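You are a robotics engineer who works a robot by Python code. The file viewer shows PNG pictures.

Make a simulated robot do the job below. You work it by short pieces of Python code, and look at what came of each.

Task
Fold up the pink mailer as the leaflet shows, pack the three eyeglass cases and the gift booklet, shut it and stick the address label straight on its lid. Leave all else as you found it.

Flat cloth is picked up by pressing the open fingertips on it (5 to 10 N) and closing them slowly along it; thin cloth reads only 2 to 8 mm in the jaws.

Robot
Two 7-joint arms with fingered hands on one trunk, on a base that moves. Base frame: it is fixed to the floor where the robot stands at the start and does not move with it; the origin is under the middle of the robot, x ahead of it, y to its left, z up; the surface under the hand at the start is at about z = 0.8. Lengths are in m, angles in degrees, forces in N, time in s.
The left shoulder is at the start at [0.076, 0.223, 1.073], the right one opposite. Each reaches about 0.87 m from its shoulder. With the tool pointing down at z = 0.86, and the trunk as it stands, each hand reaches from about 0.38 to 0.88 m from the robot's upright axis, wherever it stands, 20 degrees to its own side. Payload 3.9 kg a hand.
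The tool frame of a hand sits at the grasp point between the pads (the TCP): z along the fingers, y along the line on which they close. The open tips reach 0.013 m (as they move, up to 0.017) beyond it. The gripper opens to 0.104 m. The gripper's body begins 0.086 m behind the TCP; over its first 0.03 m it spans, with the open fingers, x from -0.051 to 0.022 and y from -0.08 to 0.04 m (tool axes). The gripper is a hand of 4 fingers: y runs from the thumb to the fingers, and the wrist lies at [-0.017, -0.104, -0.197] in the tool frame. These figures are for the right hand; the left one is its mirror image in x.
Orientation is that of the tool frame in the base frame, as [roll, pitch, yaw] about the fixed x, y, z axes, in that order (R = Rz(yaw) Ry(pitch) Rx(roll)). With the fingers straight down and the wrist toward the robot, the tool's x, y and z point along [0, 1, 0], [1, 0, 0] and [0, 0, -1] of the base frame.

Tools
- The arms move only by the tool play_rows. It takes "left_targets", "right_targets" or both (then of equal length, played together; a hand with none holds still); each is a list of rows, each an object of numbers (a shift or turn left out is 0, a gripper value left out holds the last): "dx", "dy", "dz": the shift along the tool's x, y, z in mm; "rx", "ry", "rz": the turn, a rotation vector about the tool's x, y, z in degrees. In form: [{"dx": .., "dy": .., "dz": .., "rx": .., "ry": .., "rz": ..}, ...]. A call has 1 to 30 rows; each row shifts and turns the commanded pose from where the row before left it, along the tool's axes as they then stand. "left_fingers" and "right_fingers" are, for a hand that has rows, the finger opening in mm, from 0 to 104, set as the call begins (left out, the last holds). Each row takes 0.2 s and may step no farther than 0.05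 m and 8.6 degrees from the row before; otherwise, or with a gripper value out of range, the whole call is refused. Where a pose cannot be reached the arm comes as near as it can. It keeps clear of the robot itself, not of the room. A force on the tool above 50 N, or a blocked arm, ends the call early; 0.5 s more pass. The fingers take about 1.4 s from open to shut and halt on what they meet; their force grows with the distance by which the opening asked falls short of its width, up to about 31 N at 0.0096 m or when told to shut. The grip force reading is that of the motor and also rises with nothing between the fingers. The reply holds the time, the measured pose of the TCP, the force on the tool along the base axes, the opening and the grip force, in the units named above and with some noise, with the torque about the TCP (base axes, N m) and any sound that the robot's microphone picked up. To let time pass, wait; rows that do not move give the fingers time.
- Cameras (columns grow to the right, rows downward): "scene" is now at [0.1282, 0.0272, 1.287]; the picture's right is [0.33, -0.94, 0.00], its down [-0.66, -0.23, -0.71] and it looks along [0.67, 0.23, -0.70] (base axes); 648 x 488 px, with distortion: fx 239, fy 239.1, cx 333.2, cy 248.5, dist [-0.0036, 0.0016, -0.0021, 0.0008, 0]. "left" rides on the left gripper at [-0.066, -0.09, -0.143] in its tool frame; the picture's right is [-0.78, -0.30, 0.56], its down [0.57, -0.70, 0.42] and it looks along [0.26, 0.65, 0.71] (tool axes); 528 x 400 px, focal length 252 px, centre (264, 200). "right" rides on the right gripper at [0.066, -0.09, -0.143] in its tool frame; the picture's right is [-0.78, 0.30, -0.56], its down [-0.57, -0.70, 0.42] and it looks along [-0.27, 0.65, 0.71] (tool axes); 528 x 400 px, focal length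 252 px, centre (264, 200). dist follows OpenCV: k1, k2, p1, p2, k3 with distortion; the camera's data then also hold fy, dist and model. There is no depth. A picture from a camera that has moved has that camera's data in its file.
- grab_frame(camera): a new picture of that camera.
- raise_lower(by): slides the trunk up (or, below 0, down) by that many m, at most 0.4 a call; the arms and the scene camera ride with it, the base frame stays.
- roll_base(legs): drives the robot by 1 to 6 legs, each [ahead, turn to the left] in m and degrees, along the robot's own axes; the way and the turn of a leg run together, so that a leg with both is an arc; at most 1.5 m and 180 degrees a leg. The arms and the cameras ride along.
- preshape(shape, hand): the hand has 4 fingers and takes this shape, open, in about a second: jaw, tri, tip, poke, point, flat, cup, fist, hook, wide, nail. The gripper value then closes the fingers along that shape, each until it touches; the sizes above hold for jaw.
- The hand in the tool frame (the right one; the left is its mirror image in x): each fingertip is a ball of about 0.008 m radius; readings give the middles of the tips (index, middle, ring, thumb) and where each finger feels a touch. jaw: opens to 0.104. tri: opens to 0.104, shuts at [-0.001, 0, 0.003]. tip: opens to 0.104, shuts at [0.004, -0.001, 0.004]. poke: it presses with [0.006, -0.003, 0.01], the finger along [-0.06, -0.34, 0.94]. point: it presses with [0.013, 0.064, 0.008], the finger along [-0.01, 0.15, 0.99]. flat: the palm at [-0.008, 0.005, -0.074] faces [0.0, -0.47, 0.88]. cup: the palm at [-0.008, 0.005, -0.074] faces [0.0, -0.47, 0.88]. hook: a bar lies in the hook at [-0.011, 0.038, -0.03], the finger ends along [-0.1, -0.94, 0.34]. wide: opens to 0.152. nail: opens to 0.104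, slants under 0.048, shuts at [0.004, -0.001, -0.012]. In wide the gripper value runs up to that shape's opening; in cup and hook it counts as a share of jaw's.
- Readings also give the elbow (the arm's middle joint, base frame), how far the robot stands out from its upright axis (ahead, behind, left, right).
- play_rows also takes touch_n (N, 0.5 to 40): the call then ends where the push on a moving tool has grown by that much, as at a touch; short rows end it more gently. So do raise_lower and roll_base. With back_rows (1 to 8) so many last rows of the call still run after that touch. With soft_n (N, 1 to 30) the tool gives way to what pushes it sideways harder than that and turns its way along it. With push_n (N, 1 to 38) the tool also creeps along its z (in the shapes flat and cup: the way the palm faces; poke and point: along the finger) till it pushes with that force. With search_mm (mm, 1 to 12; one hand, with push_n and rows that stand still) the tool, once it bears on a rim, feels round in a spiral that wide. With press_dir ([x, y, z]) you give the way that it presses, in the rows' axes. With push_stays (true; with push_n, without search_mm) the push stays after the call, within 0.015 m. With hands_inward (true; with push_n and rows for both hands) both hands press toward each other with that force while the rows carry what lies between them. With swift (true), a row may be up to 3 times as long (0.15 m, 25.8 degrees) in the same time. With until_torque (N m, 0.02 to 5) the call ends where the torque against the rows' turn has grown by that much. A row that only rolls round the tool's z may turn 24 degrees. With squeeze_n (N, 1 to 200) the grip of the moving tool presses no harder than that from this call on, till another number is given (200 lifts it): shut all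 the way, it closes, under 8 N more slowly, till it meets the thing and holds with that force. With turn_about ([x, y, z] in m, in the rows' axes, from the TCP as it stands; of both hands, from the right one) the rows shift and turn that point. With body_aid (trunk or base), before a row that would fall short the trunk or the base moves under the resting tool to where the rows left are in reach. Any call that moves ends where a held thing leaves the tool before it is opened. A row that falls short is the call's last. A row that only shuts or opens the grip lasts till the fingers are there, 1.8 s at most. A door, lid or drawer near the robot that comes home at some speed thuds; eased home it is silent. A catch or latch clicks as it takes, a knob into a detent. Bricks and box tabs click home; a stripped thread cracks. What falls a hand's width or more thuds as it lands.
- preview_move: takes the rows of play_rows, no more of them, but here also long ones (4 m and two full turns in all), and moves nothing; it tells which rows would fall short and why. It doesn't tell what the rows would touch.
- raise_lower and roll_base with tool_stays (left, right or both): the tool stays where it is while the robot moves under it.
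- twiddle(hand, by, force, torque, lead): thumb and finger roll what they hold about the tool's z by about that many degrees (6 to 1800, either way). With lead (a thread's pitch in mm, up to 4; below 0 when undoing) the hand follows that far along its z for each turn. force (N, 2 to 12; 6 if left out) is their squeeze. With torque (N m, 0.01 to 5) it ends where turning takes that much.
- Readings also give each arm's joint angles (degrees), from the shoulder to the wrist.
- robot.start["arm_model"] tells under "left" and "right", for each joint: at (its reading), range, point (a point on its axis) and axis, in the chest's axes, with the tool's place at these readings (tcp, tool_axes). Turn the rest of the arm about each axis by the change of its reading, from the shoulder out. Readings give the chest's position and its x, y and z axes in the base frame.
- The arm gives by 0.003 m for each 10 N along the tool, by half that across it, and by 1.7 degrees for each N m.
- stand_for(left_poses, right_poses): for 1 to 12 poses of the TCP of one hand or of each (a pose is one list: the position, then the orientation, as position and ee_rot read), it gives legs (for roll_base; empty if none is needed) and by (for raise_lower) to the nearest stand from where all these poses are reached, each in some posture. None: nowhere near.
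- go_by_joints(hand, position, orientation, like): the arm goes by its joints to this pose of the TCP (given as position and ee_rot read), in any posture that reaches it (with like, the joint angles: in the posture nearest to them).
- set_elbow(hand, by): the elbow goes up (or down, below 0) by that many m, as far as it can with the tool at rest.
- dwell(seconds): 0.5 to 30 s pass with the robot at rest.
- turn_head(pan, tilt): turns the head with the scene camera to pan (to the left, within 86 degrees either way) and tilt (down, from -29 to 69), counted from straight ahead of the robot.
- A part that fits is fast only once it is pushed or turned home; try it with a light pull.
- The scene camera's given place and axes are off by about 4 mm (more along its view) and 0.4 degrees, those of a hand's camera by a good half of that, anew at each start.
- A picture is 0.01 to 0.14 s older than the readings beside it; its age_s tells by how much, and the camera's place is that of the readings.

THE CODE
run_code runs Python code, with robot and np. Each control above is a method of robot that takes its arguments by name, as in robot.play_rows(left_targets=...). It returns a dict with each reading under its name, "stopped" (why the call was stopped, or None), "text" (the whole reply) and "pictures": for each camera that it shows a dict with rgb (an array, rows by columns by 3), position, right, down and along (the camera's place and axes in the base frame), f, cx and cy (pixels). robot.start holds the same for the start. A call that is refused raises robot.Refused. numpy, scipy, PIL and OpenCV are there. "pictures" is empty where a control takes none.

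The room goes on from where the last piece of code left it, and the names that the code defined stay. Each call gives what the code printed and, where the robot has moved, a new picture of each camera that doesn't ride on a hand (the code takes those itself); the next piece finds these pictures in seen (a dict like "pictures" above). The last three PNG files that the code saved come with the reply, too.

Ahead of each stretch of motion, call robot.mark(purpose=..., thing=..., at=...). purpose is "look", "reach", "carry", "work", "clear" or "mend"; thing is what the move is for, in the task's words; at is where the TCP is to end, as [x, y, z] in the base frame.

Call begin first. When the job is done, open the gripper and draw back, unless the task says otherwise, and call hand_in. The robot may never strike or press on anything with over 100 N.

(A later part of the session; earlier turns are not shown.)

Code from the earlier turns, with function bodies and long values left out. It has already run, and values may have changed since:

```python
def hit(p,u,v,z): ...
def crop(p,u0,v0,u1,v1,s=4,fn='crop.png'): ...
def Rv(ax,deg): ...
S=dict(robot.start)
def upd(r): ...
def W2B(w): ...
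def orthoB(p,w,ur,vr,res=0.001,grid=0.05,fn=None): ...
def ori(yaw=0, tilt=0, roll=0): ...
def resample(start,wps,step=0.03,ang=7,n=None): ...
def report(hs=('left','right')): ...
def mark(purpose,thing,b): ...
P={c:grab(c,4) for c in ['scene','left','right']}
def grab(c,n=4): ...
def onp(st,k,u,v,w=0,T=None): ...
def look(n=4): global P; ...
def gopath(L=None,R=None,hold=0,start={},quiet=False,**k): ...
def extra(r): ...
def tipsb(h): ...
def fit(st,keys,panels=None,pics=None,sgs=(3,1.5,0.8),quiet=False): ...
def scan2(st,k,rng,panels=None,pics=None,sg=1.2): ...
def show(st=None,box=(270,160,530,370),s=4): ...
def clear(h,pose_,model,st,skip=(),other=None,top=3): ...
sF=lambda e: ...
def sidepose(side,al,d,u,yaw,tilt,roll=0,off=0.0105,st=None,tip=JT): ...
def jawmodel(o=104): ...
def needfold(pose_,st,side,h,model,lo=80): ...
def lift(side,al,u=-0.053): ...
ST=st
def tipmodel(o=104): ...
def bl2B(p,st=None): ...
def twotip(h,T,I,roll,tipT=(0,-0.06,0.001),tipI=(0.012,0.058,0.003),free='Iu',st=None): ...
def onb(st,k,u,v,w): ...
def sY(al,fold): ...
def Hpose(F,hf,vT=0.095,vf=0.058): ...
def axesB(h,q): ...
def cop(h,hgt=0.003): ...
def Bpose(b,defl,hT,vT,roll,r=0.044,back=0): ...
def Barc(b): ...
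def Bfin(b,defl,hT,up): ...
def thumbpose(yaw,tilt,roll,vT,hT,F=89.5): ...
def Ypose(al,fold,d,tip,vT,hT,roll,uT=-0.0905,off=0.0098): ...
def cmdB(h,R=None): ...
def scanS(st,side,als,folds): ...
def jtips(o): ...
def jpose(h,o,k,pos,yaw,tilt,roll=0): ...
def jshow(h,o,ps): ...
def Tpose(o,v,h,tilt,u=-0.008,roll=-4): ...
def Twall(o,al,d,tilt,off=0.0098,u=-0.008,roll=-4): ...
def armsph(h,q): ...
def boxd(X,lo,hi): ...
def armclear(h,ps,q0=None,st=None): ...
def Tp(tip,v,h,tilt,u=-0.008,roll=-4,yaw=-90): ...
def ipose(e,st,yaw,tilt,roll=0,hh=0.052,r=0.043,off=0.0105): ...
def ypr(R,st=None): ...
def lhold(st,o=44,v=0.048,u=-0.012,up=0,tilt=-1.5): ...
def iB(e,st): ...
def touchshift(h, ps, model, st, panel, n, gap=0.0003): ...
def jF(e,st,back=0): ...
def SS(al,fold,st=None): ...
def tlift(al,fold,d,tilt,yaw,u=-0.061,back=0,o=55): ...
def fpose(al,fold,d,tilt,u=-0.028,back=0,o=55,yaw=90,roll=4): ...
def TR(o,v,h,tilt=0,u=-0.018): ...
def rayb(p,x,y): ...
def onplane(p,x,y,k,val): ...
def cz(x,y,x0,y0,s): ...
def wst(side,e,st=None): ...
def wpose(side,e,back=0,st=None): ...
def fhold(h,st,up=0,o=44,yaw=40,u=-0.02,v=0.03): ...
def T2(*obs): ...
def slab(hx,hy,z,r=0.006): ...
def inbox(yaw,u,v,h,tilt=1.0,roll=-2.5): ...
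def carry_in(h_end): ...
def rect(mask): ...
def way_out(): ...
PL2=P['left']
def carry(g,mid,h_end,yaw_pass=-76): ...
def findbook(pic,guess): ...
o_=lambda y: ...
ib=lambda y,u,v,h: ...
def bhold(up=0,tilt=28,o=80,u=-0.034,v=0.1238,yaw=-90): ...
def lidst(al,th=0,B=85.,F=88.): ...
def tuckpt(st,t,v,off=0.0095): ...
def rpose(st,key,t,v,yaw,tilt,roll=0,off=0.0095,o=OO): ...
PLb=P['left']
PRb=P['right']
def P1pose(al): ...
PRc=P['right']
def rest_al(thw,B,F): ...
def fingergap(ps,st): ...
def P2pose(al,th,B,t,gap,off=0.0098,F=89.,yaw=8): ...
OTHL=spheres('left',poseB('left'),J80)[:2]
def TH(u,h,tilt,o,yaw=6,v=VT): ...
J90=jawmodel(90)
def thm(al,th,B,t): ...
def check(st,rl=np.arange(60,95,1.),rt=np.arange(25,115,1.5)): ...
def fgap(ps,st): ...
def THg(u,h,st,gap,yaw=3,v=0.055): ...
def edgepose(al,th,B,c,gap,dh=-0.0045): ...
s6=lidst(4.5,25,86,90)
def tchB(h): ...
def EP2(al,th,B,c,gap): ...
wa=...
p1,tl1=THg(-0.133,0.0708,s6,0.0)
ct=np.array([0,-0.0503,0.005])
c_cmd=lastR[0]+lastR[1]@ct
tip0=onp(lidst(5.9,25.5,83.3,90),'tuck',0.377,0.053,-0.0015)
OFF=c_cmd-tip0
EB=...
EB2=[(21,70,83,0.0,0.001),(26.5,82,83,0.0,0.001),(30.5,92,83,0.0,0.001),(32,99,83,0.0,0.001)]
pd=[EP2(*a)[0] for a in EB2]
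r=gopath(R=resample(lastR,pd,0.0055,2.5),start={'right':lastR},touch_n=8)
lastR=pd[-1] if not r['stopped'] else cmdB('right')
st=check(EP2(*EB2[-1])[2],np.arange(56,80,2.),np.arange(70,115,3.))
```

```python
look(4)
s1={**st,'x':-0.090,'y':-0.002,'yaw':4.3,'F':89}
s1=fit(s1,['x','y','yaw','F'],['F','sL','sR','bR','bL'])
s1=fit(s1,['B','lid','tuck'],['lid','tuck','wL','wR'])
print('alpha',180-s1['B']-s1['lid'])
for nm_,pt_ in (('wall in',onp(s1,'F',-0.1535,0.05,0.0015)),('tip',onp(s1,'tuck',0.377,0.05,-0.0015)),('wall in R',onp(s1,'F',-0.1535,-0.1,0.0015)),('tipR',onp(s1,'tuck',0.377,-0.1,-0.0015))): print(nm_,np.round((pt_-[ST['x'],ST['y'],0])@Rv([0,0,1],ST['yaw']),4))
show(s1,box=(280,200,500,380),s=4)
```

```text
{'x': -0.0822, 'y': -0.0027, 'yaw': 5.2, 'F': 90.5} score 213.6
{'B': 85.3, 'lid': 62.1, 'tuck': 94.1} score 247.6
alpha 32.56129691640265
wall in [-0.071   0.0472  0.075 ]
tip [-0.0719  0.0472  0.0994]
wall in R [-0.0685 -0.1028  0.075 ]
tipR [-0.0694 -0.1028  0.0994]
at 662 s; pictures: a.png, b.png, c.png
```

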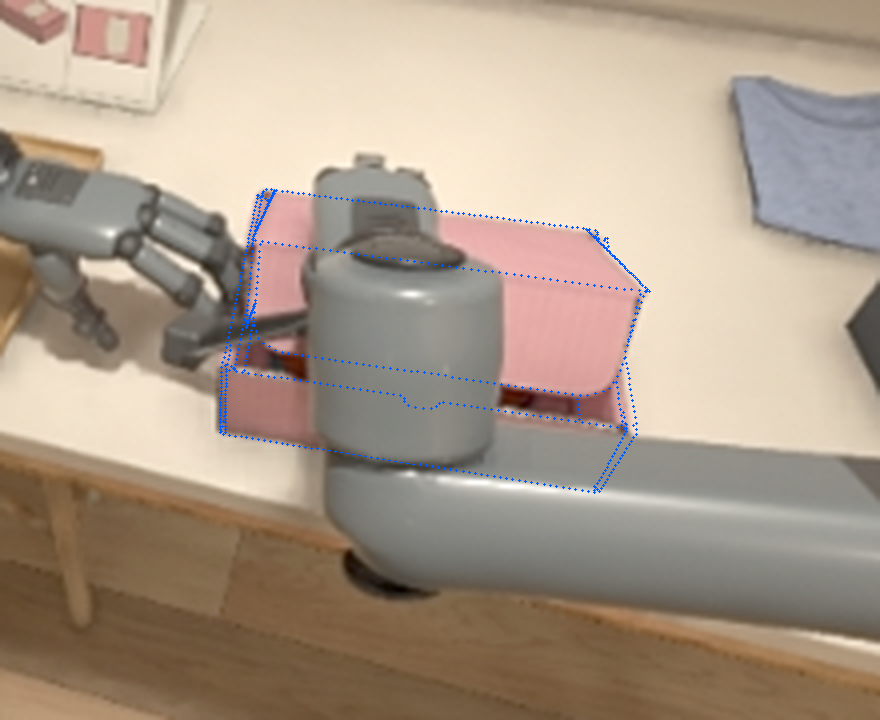

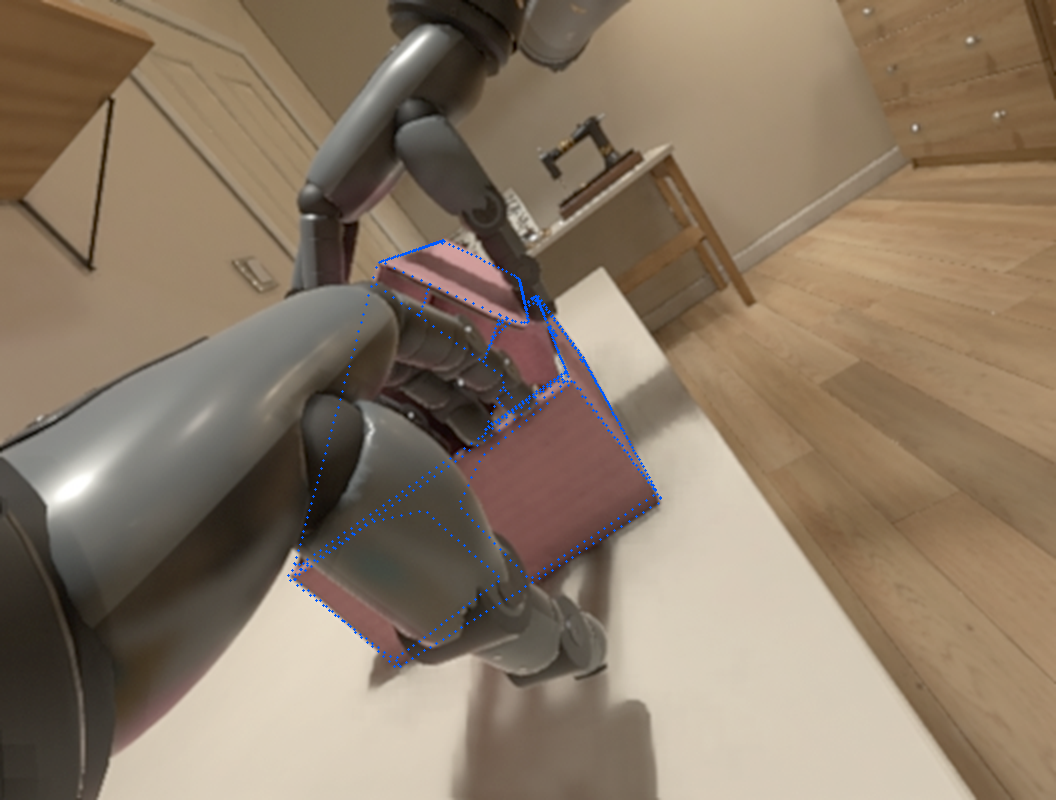

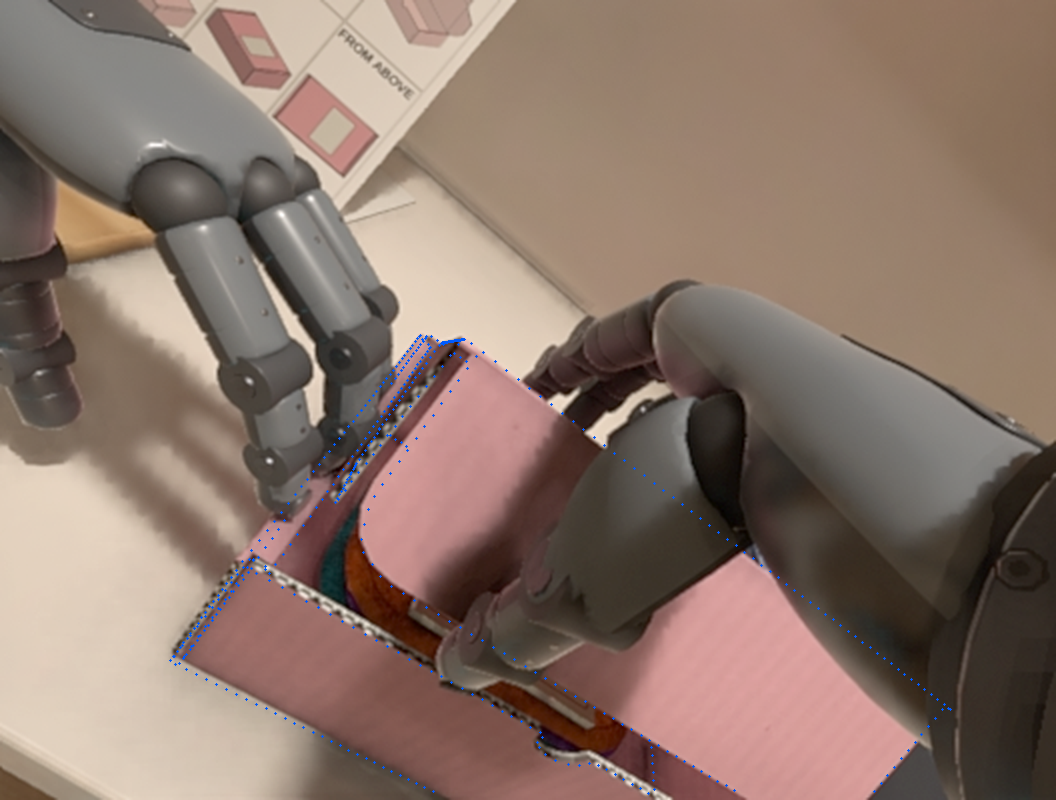

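```python
ST.update(x=-0.0825,y=-0.0027,yaw=5.2)
print(tipsb('right'))
cth=(lastR[0]+lastR[1]@np.array([0,-(0.009+0.0495*90/104),0.003])-[ST['x'],ST['y'],0])@Rv([0,0,1],ST['yaw']); print('cmd thumb',cth)
SH=[(-0.078,0.0945,31.5,0.0),(-0.073,0.092,30.3,0.0),(-0.0705,0.090,29,-0.001),(-0.0705,0.090,26,-0.003),(-0.0705,0.090,23,-0.004),(-0.071,0.090,20,-0.004)]
pd=[]
for u_,h_,al,gp in SH:
    s_=lidst(al,104,85.5,90); ps,tl=THg(u_,h_,s_,gp,2.2,0.054); pd.append(ps); print(round(tl,1),clear('right',ps,J90,s_,skip=[('ttip','tuck')],other=OTHL,top=4))
mark('work','pink mailer lid',pd[-1][0])
r=gopath(R=resample(lastR,pd,0.004,1.5),start={'right':lastR},touch_n=12)
lastR=pd[-1] if not r['stopped'] else cmdB('right')
print(tipsb('right'),S['right_fingertips']); print(tchB('right'))
look(3)
s1=lidst(21,102,85,90); s1['lid']=scan2(s1,'lid',np.arange(58,90,1.),['lid','wR','wL'])
s1=fit(s1,['x','y','yaw','F'],['F','sL','sR','bR','bL']); s1=fit(s1,['B','lid','tuck'],['lid','tuck','wL','wR']); print('alpha',180-s1['B']-s1['lid'])
crop(P['left'],200,90,360,250,6,'b.png'); crop(P['right'],60,130,480,400,2,'c.png'); crop(P['scene'],300,210,480,350,5,'a.png')
```

```text
[[ 0.0166  0.0714  0.1279]
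 [ 0.018   0.0477  0.1282]
 [ 0.017   0.0251  0.1303]
 [-0.0848  0.0557  0.0964]]
cmd thumb [-0.0798242   0.05771504  0.09641608]
18.4 [('itip-lid', 1), ('mtip-lid', 1), ('rtip-lid', 4), ('index-lid', 9)]
16.7 [('itip-lid', 1), ('mtip-lid', 1), ('thumb-tuck', 4), ('rtip-lid', 4)]
15.1 [('itip-lid', 0), ('mtip-lid', 0), ('thumb-tuck', 1), ('rtip-lid', 3)]
11.1 [('itip-lid', -2), ('mtip-lid', -2), ('thumb-tuck', 1), ('thumb-lid', 1)]
8.3 [('itip-lid', -3), ('mtip-lid', -3), ('thumb-tuck', 0), ('thumb-lid', 0)]
6.5 [('itip-lid', -3), ('mtip-lid', -3), ('thumb-tuck', -1), ('thumb-lid', -1)]
  > left_still pressing with: 27
  > left_touch: [-, [0.0154, 0.0482, 0.0117], -, -]
  > right_touch: [[0.0122, 0.0498, 0.0092], [-0.0086, 0.0531, 0.0108], -, [0.0009, -0.04, -0.0163]]
right B [-0.1097  0.0501  0.104 ] z [ 0.13  0.02 -0.99] F [-5.5 -0.5  7.6] w 0.0942 gf 0.0 q [68, 36, -80, 115, 26, -80, 88]
[[ 0.0301  0.0695  0.1069]
 [ 0.0317  0.0458  0.1073]
 [ 0.0312  0.0232  0.1099]
 [-0.0762  0.0517  0.0931]] [[0.0124, 0.0529, 0.0041], [-0.0114, 0.0536, 0.0038], [-0.0339, 0.0525, 0.0011], [-0.0012, -0.0549, 0.0037]]
[array([0.0277, 0.0692, 0.1015]), array([0.032 , 0.0486, 0.1003]), None, array([-0.0642,  0.0542,  0.1149])]
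lid [(71.0, 152.0), (63.0, 113.5), (59.0, 112.1)]
{'x': -0.0828, 'y': -0.0018, 'yaw': 5.1, 'F': 91.2} score 205.7
{'B': 85.8, 'lid': 69.8, 'tuck': 99.3} score 239.5
alpha 24.397063952108027
at 665 s; pictures: scene, b.png, c.png, a.png
```

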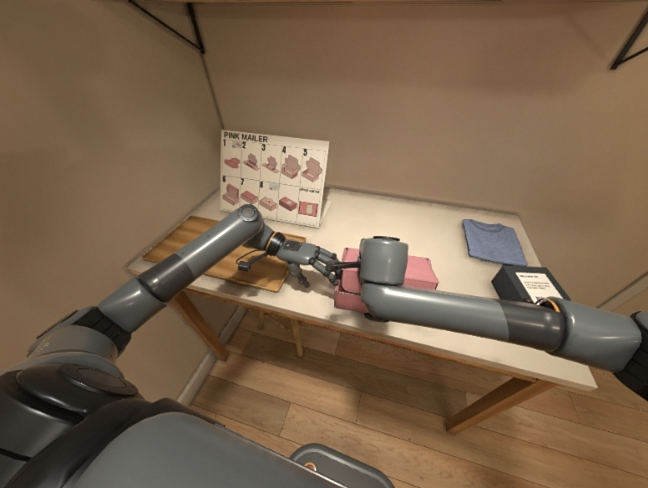

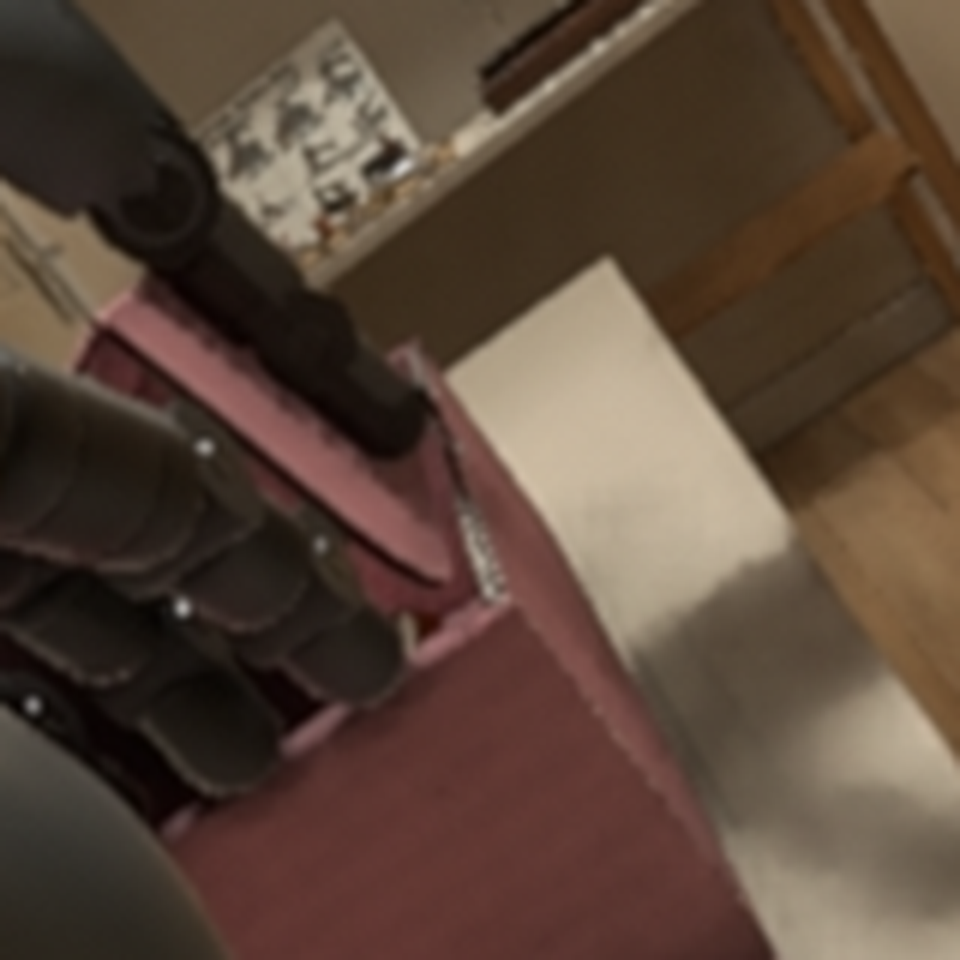

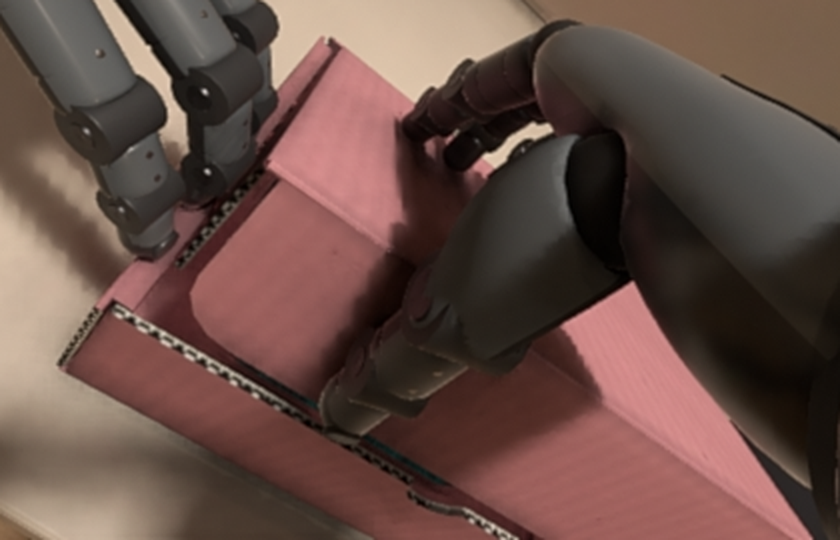

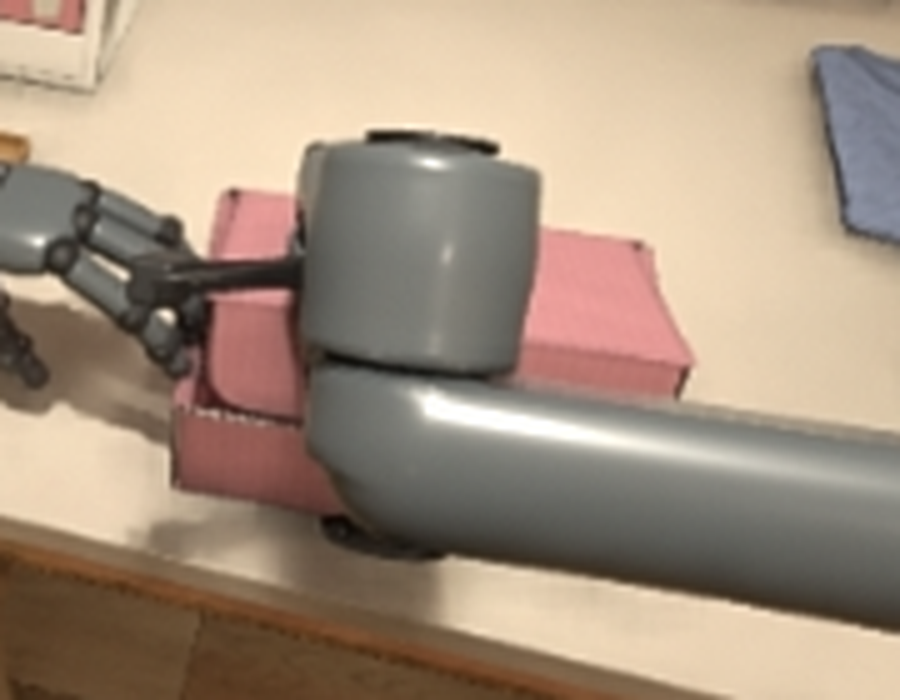

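```python
SH=[(-0.071,0.0875,18,-0.004),(-0.072,0.087,15,-0.0045),(-0.074,0.087,12,-0.005)]
pd=[]
for u_,h_,al,gp in SH:
    s_=lidst(al,100,85.5,90); ps,tl=THg(u_,h_,s_,gp,2.2,0.054); pd.append(ps); print(round(tl,1))
r=gopath(R=resample(lastR,pd,0.003,1.0),start={'right':lastR},touch_n=10)
lastR=pd[-1] if not r['stopped'] else cmdB('right')
print(tipsb('right'),S['right_fingertips']); print(tchB('right'))
look(3)
s1['lid']=scan2(s1,'lid',np.arange(62,92,1.),['lid','wR','wL'])
s1=fit(s1,['B','lid','tuck'],['lid','tuck','wL','wR']); print('alpha',180-s1['B']-s1['lid'])
crop(P['left'],200,90,360,250,6,'b.png'); crop(P['right'],60,130,480,400,2,'c.png'); crop(P['scene'],300,210,480,350,5,'a.png')
```

```text
6.7
5.1
3.3
  > left_still pressing with: 27
  > left_touch: [-, [0.0151, 0.0484, 0.0131], -, -]
  > right_touch: [[0.0123, 0.0502, 0.0098], [-0.0079, 0.0541, 0.0125], -, [0.0003, -0.0481, 0.0037]]
right B [-0.1114  0.05    0.097 ] z [ 0.08  0.01 -1.  ] F [-5.6 -0.7  8.5] w 0.0901 gf 0.0 q [68, 35, -79, 114, 29, -80, 87]
[[ 0.0276  0.0693  0.0967]
 [ 0.03    0.0463  0.0984]
 [ 0.0297  0.0234  0.1003]
 [-0.0782  0.0541  0.089 ]] [[0.0121, 0.0519, 0.0048], [-0.011, 0.0535, 0.0032], [-0.0339, 0.0525, 0.0011], [0.0011, -0.0547, 0.0033]]
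[array([0.0263, 0.0695, 0.0915]), array([0.0312, 0.0495, 0.0892]), None, array([-0.0716,  0.0535,  0.0892])]
lid [(78.0, 147.8), (65.0, 103.9), (90.0, 97.7)]
{'B': 86.6, 'lid': 76.6, 'tuck': 99.1} score 206.6
alpha 16.78686017408917
at 666 s; pictures: scene, b.png, c.png, a.png
```

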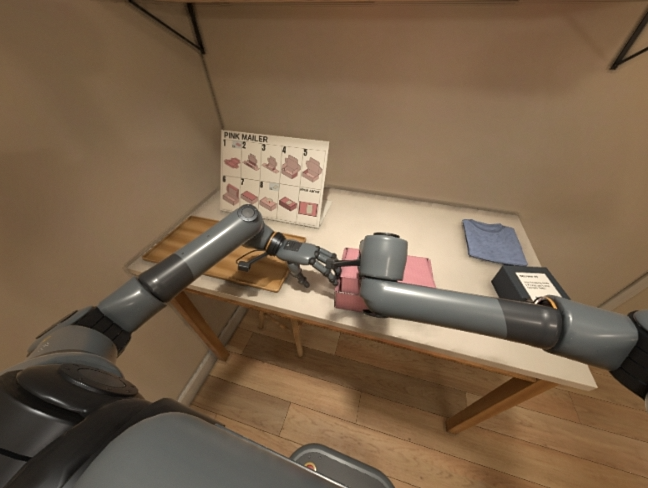

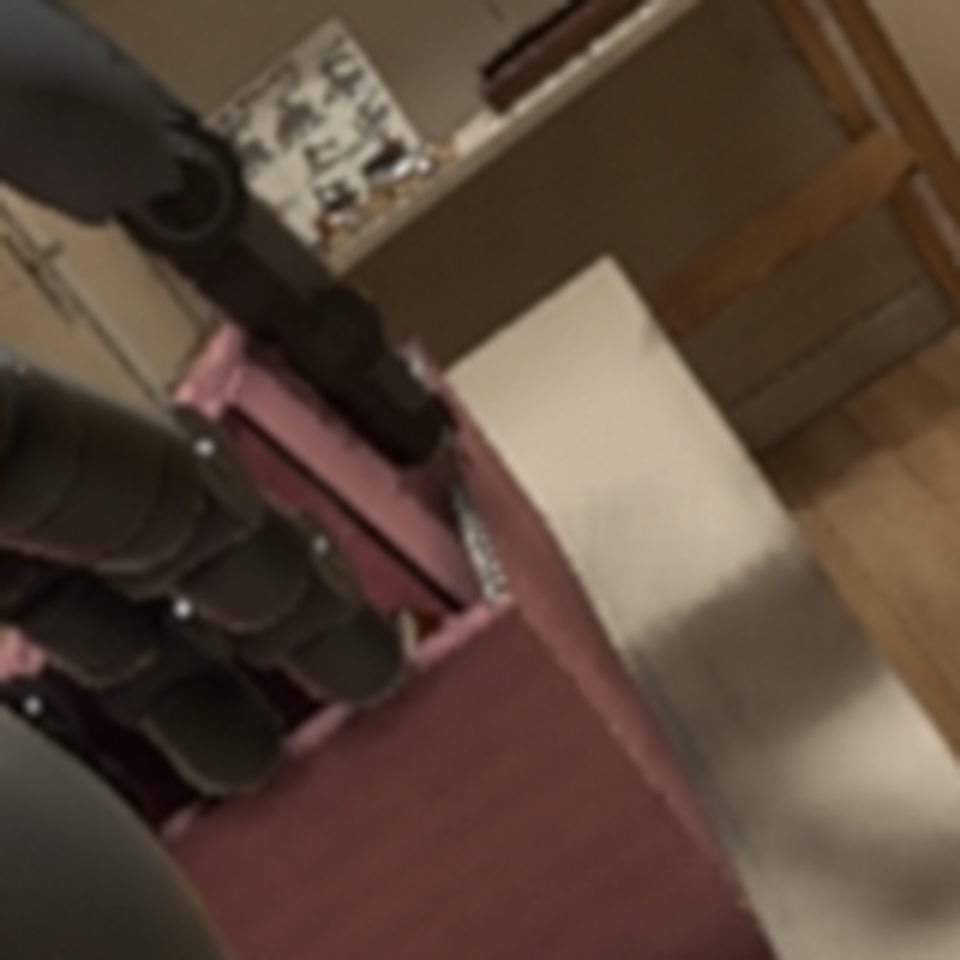

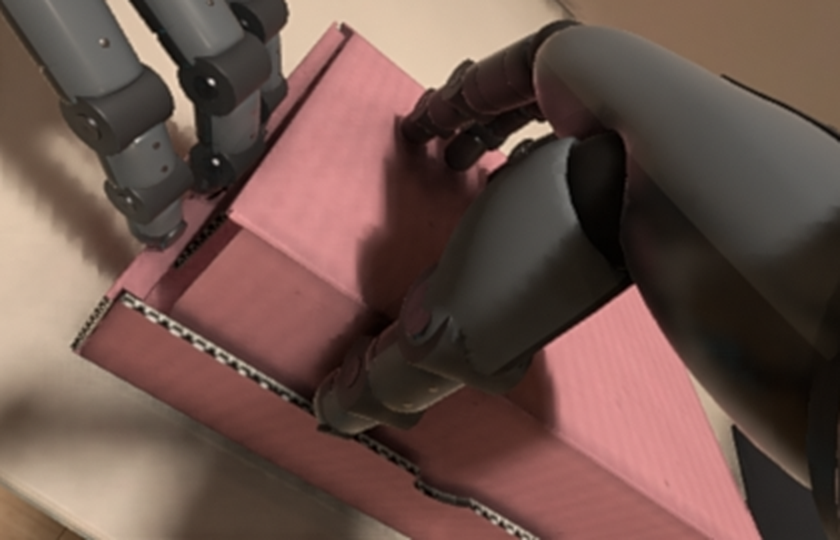

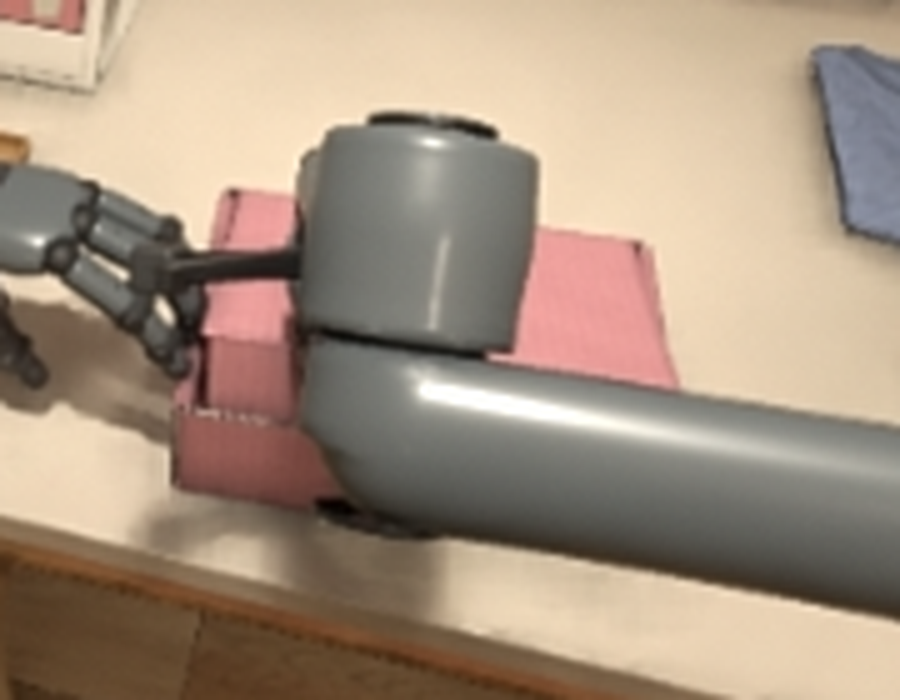

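```python
def FG(u,h,tilt,v=0.047,yaw=2.2,o=90):
    R=ori(ST['yaw']+yaw,tilt,0); return bl2B((u,v,h))-R@jtips(o)['M'],R
pd=[FG(0.020,0.093,2.0),FG(0.002,0.0915,0.5,0.044),FG(-0.02,0.0895,-1,0.04),FG(-0.045,0.0875,-2,0.035)]
r=gopath(R=resample(lastR,pd,0.007,1.5),start={'right':lastR},touch_n=12)
lastR=pd[-1] if not r['stopped'] else cmdB('right')
print(tipsb('right')); print(tchB('right'))
look(2)
crop(P['left'],200,90,360,250,6,'b.png'); crop(P['right'],60,130,480,400,2,'c.png'); crop(P['scene'],300,210,480,350,5,'a.png')
```

```text
> left_still pressing with: 27
  > left_touch: [-, [0.0148, 0.0485, 0.0135], -, -]
  > right_touch: [-, [-0.0103, 0.0547, 0.013], -, -]
right B [-0.184   0.0301  0.0952] z [-0.03 -0.01 -1.  ] F [-0.4  1.   1.6] w 0.091 gf 0.0 q [65, 40, -78, 127, 34, -87, 90]
[[-0.0457  0.0561  0.0895]
 [-0.0445  0.033   0.0895]
 [-0.0444  0.0101  0.0923]
 [-0.1528  0.04    0.0941]]
[None, array([-0.0436,  0.0337,  0.0803]), None, None]
at 670 s; pictures: scene, b.png, c.png, a.png
```

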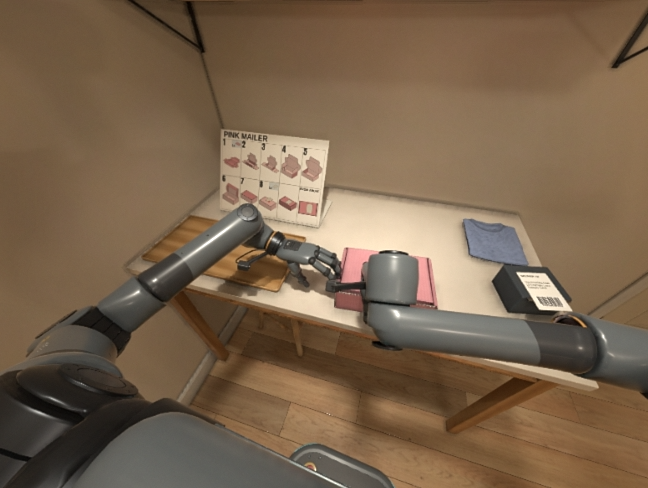

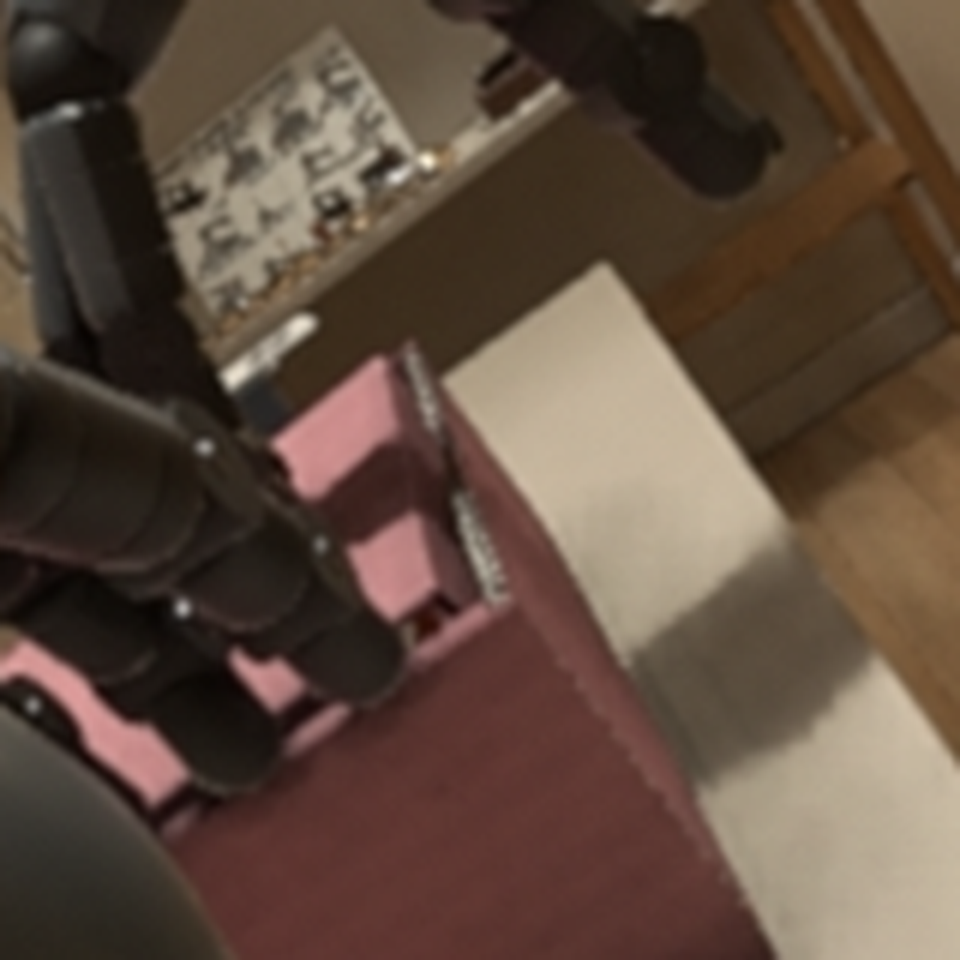

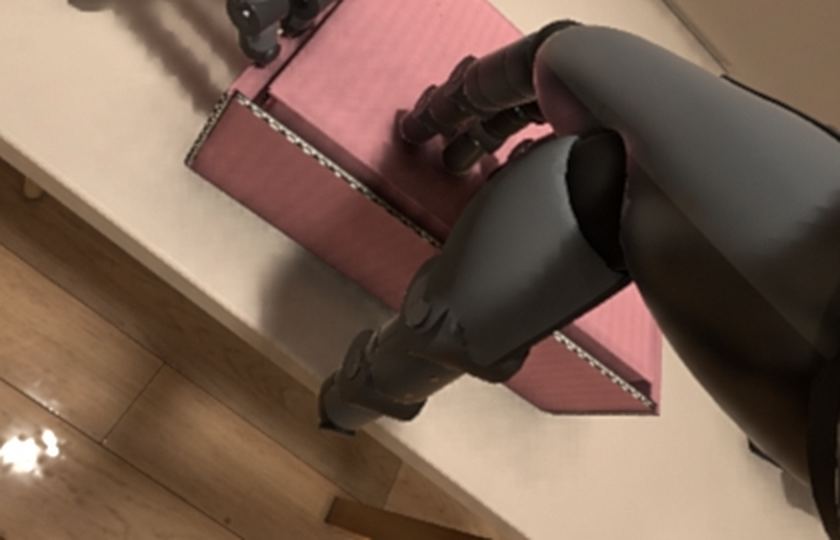

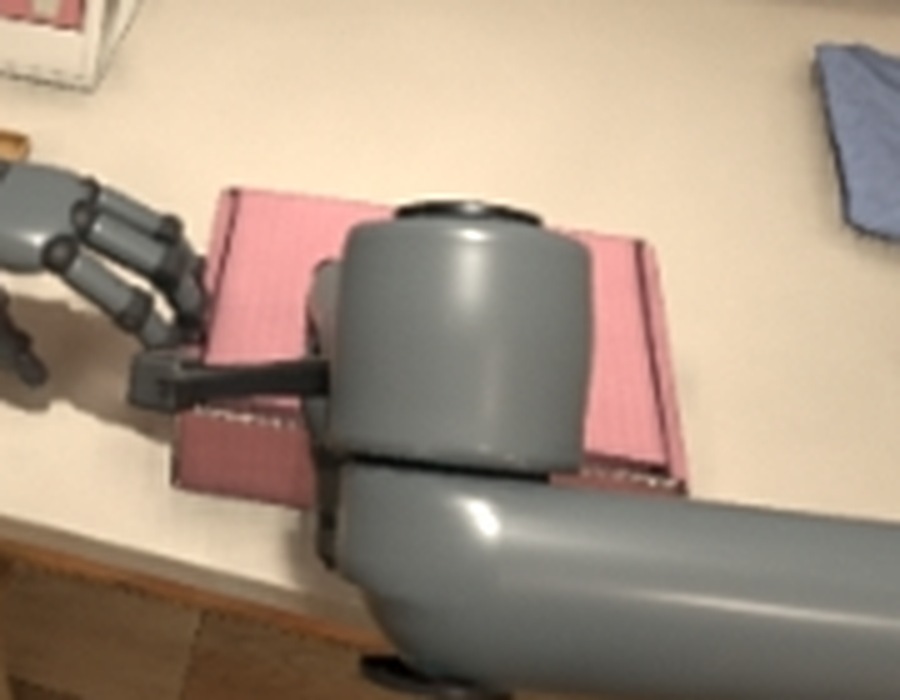

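```python
r=upd(robot.play_rows(right_targets=[dict(dz=2),dict(dz=2),dict(dz=1.5),{},{},{}],push_n=12)); print(r['stopped']); extra(r); report(['right'])
print(tipsb('right')); print(tchB('right'))
look(3)
crop(P['left'],200,90,360,250,6,'b.png'); crop(P['right'],60,100,480,400,2,'c.png'); crop(P['scene'],300,210,480,350,5,'a.png')
```

```text
None
  > left_mean force: [2.52, 0.95, 27.42]
  > left_still pressing with: 27
  > left_touch: [-, [0.0152, 0.0477, 0.0117], -, -]
  > right_mean force: [-0.95, -1.03, 11.95]
  > right_touch: [-, [-0.0104, 0.0545, 0.012], -, -]
right B [-0.185   0.0307  0.0848] z [-0.01 -0.   -1.  ] F [-1.1 -1.1 13.8] w 0.0899 gf 0.0 q [64, 39, -80, 127, 31, -86, 91]
[[-0.0464  0.0569  0.0806]
 [-0.0466  0.0336  0.0801]
 [-0.0453  0.0108  0.0835]
 [-0.1537  0.0408  0.0822]]
[None, array([-0.0443,  0.0343,  0.0725]), None, None]
at 672 s; pictures: scene, b.png, c.png, a.png
```

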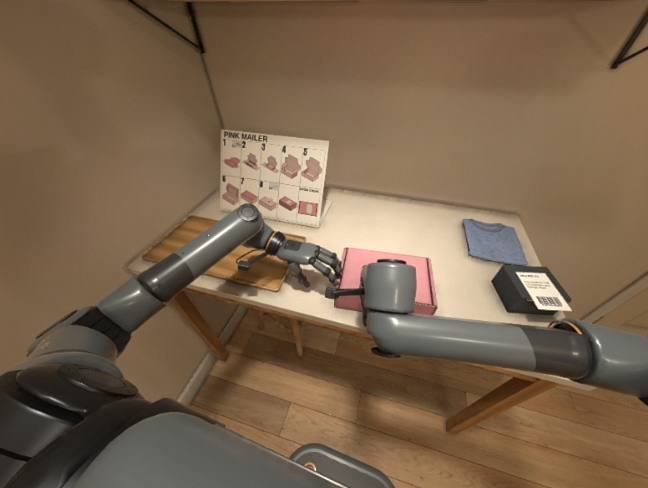

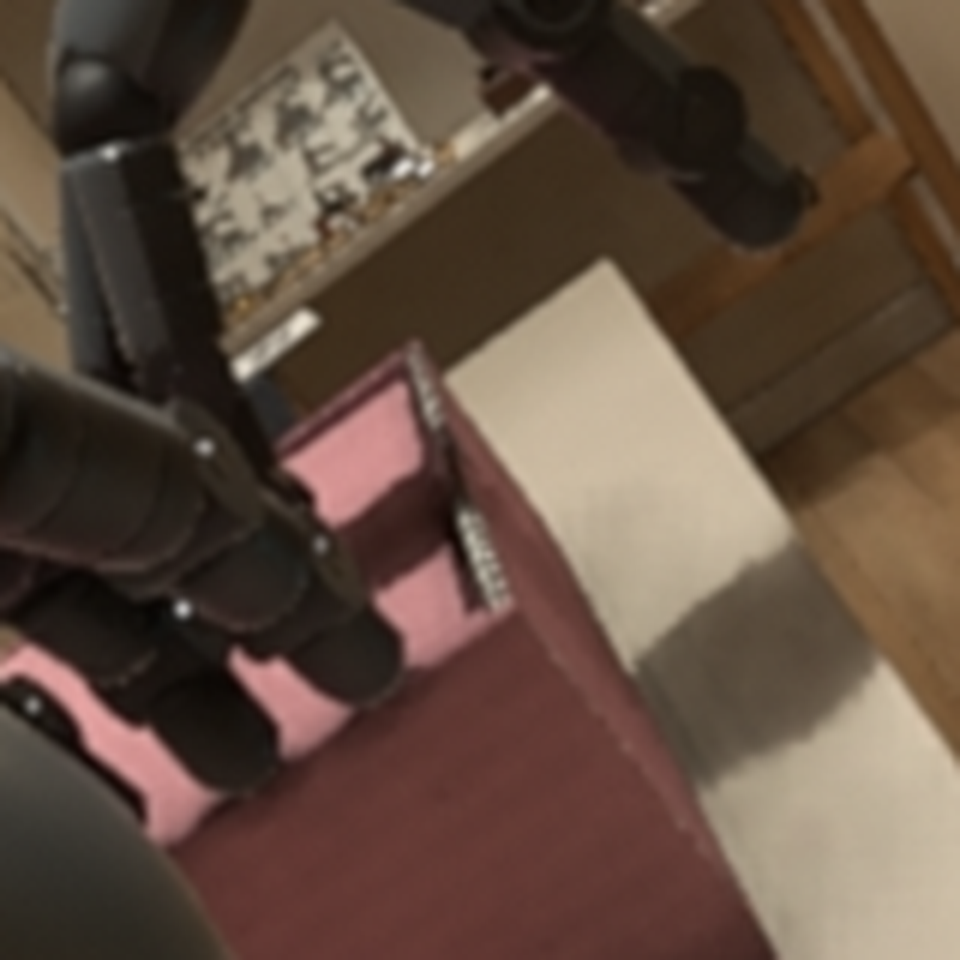

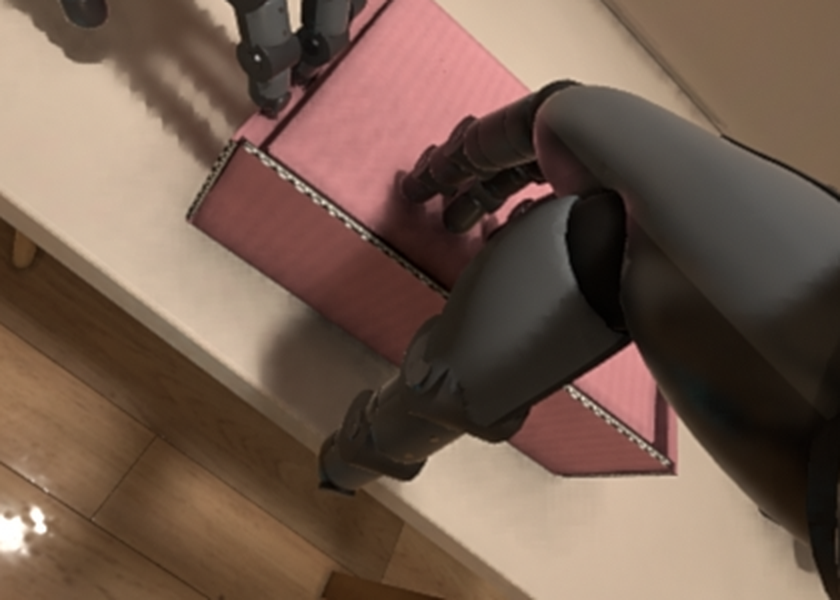

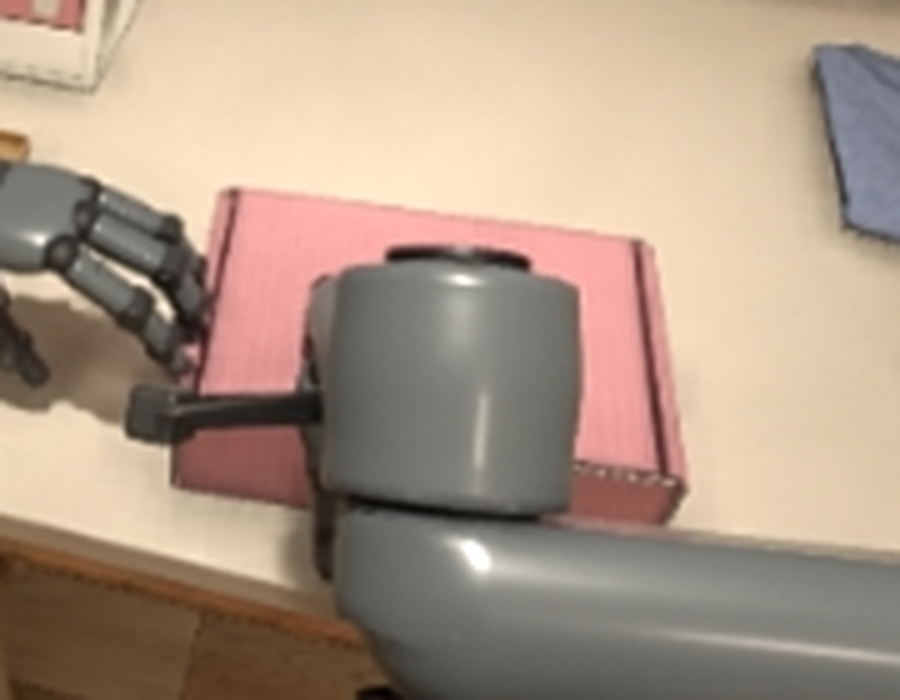

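```python
PS6=grab('scene',12); PL6=grab('left',8)
crop(PS6,480,250,590,330,10,'a.png'); crop(PRc,340,290,460,400,8,'b.png'); crop(PLb,205,125,275,185,14,'c.png')
print([W2B(p_['position']) for p_ in (PS6,PRc,PLb,PL6)])
```

```text
[array([-0.51342905,  0.0253897 ,  0.56674635]), array([-0.24079181,  0.04788273,  0.39526168]), array([-0.2039331 ,  0.30741222,  0.17340556]), array([-0.20788948,  0.31000231,  0.14203169])]
at 672 s; pictures: a.png, b.png, c.png
```

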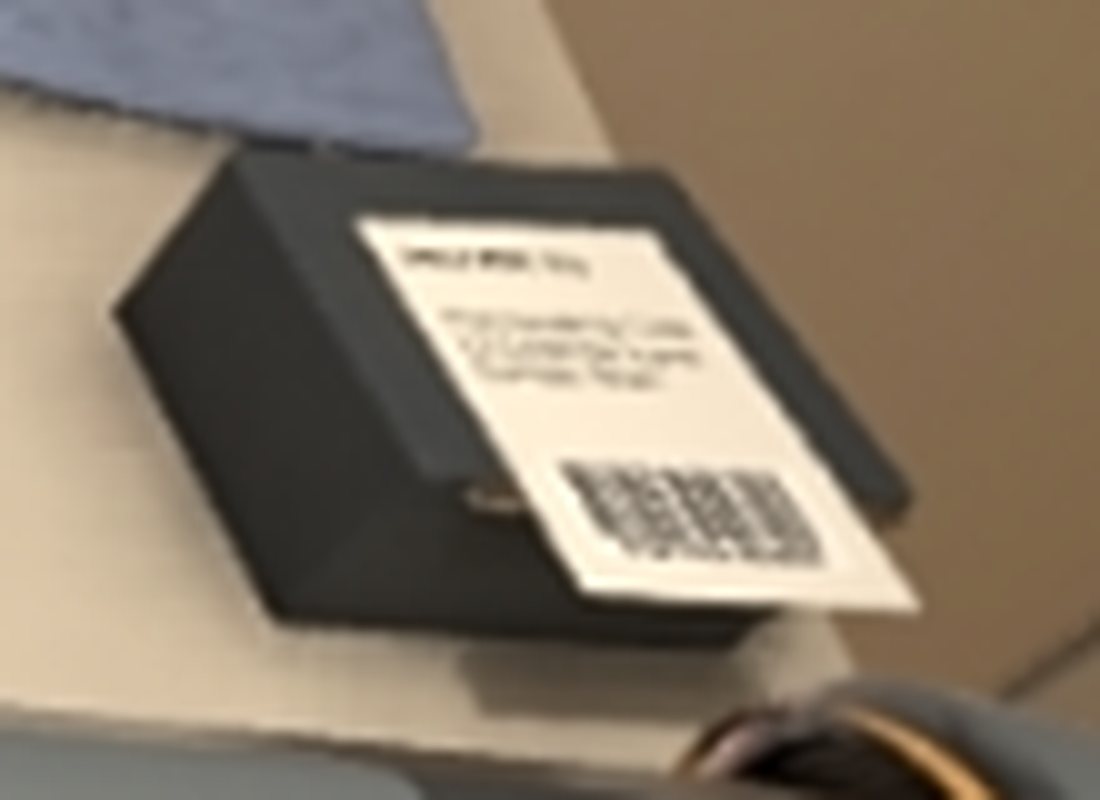

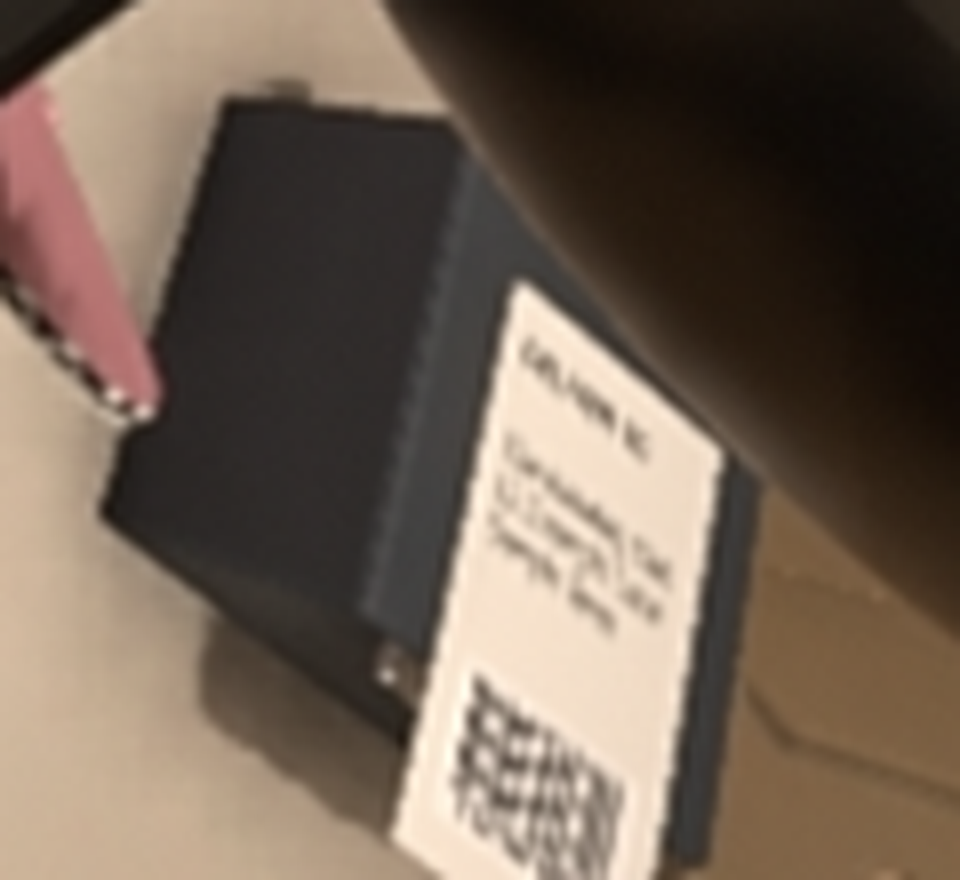

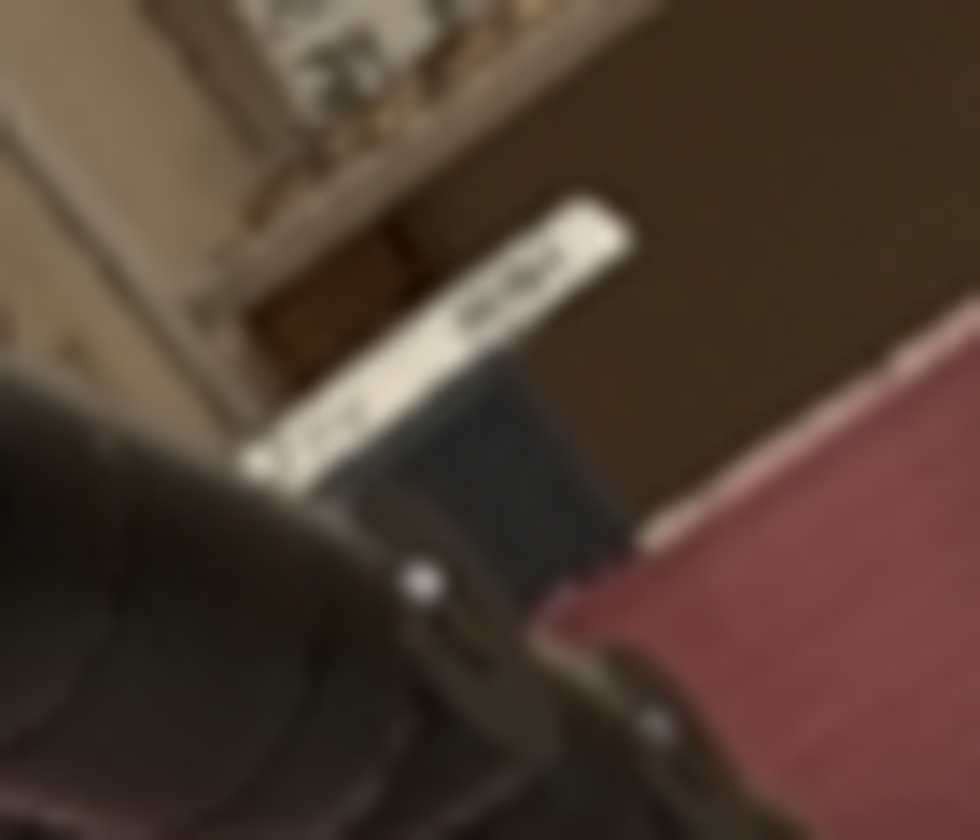

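```python
A_=lambda x,y:(PS6,*cz(x,y,480,250,10)); B_=lambda x,y:(PRc,*cz(x,y,340,290,8)); C_=lambda x,y:(PLb,*cz(x,y,205,125,14))
FL=T2(A_(352,217),B_(518,280)); FR=T2(A_(655,229),B_(728,455))
NL=T2(A_(584,594),B_(390,840),C_(638,238)); NR=T2(A_(925,611),C_(588,192))
print('disp'); T2(A_(428,478),B_(362,606),C_(505,345)); T2(A_(278,622),B_(100,512)); T2(A_(112,314),B_(224,100))
for h_ in (0.07,0.075,0.08):
    c4=[W2B(hit(PS6,*cz(x,y,480,250,10),0.8+h_)) for x,y in ((352,217),(655,229),(925,611),(584,594))]
    print(h_,np.round(c4,4).tolist(),[round(float(np.linalg.norm(c4[i]-c4[(i+1)%4])),4) for i in range(4)])
orthoB(PS6,0.075,(-0.14,0.10),(-0.50,-0.26),0.0003,grid=0.02,fn='a.png')
crop(PRb,80,0,200,120,8,'b.png'); crop(PL2,240,0,480,160,4,'c.png')
```

```text
[ 0.0168 -0.3355  0.0758] [[-0.2, 0.3], [0.5, -0.1]]
[ 0.0331 -0.4124  0.076 ] [[-0.2, 0.3], [0.5, -0.1]]
[-0.0945 -0.3601  0.073 ] [[-0.3, 0.3], [0.4, 0.3], [-0.2, 0.0]]
[-0.08   -0.4341  0.0754] [[-0.0, 0.1], [-0.0, -0.0]]
disp
[-0.0675 -0.3322  0.0743] [[-0.8, -0.3], [0.8, 1.7], [0.0, 0.4]]
[-0.0626 -0.336  -0.0011] [[-0.3, 0.2], [0.5, 0.0]]
[ 0.0374 -0.3119  0.0013] [[-0.1, 0.1], [0.1, -0.0]]
0.07 [[0.0241, -0.3405, 0.07], [0.0409, -0.4185, 0.07], [-0.075, -0.4393, 0.07], [-0.0909, -0.3633, 0.07]] [0.0798, 0.1178, 0.0776, 0.1173]
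0.075 [[0.0187, -0.3368, 0.075], [0.0353, -0.4141, 0.075], [-0.0794, -0.4346, 0.075], [-0.0952, -0.3594, 0.075]] [0.079, 0.1166, 0.0768, 0.1161]
0.08 [[0.0133, -0.3331, 0.08], [0.0298, -0.4096, 0.08], [-0.0839, -0.4299, 0.08], [-0.0994, -0.3555, 0.08]] [0.0782, 0.1154, 0.076, 0.1149]
at 672 s; pictures: a.png, b.png, c.png
```

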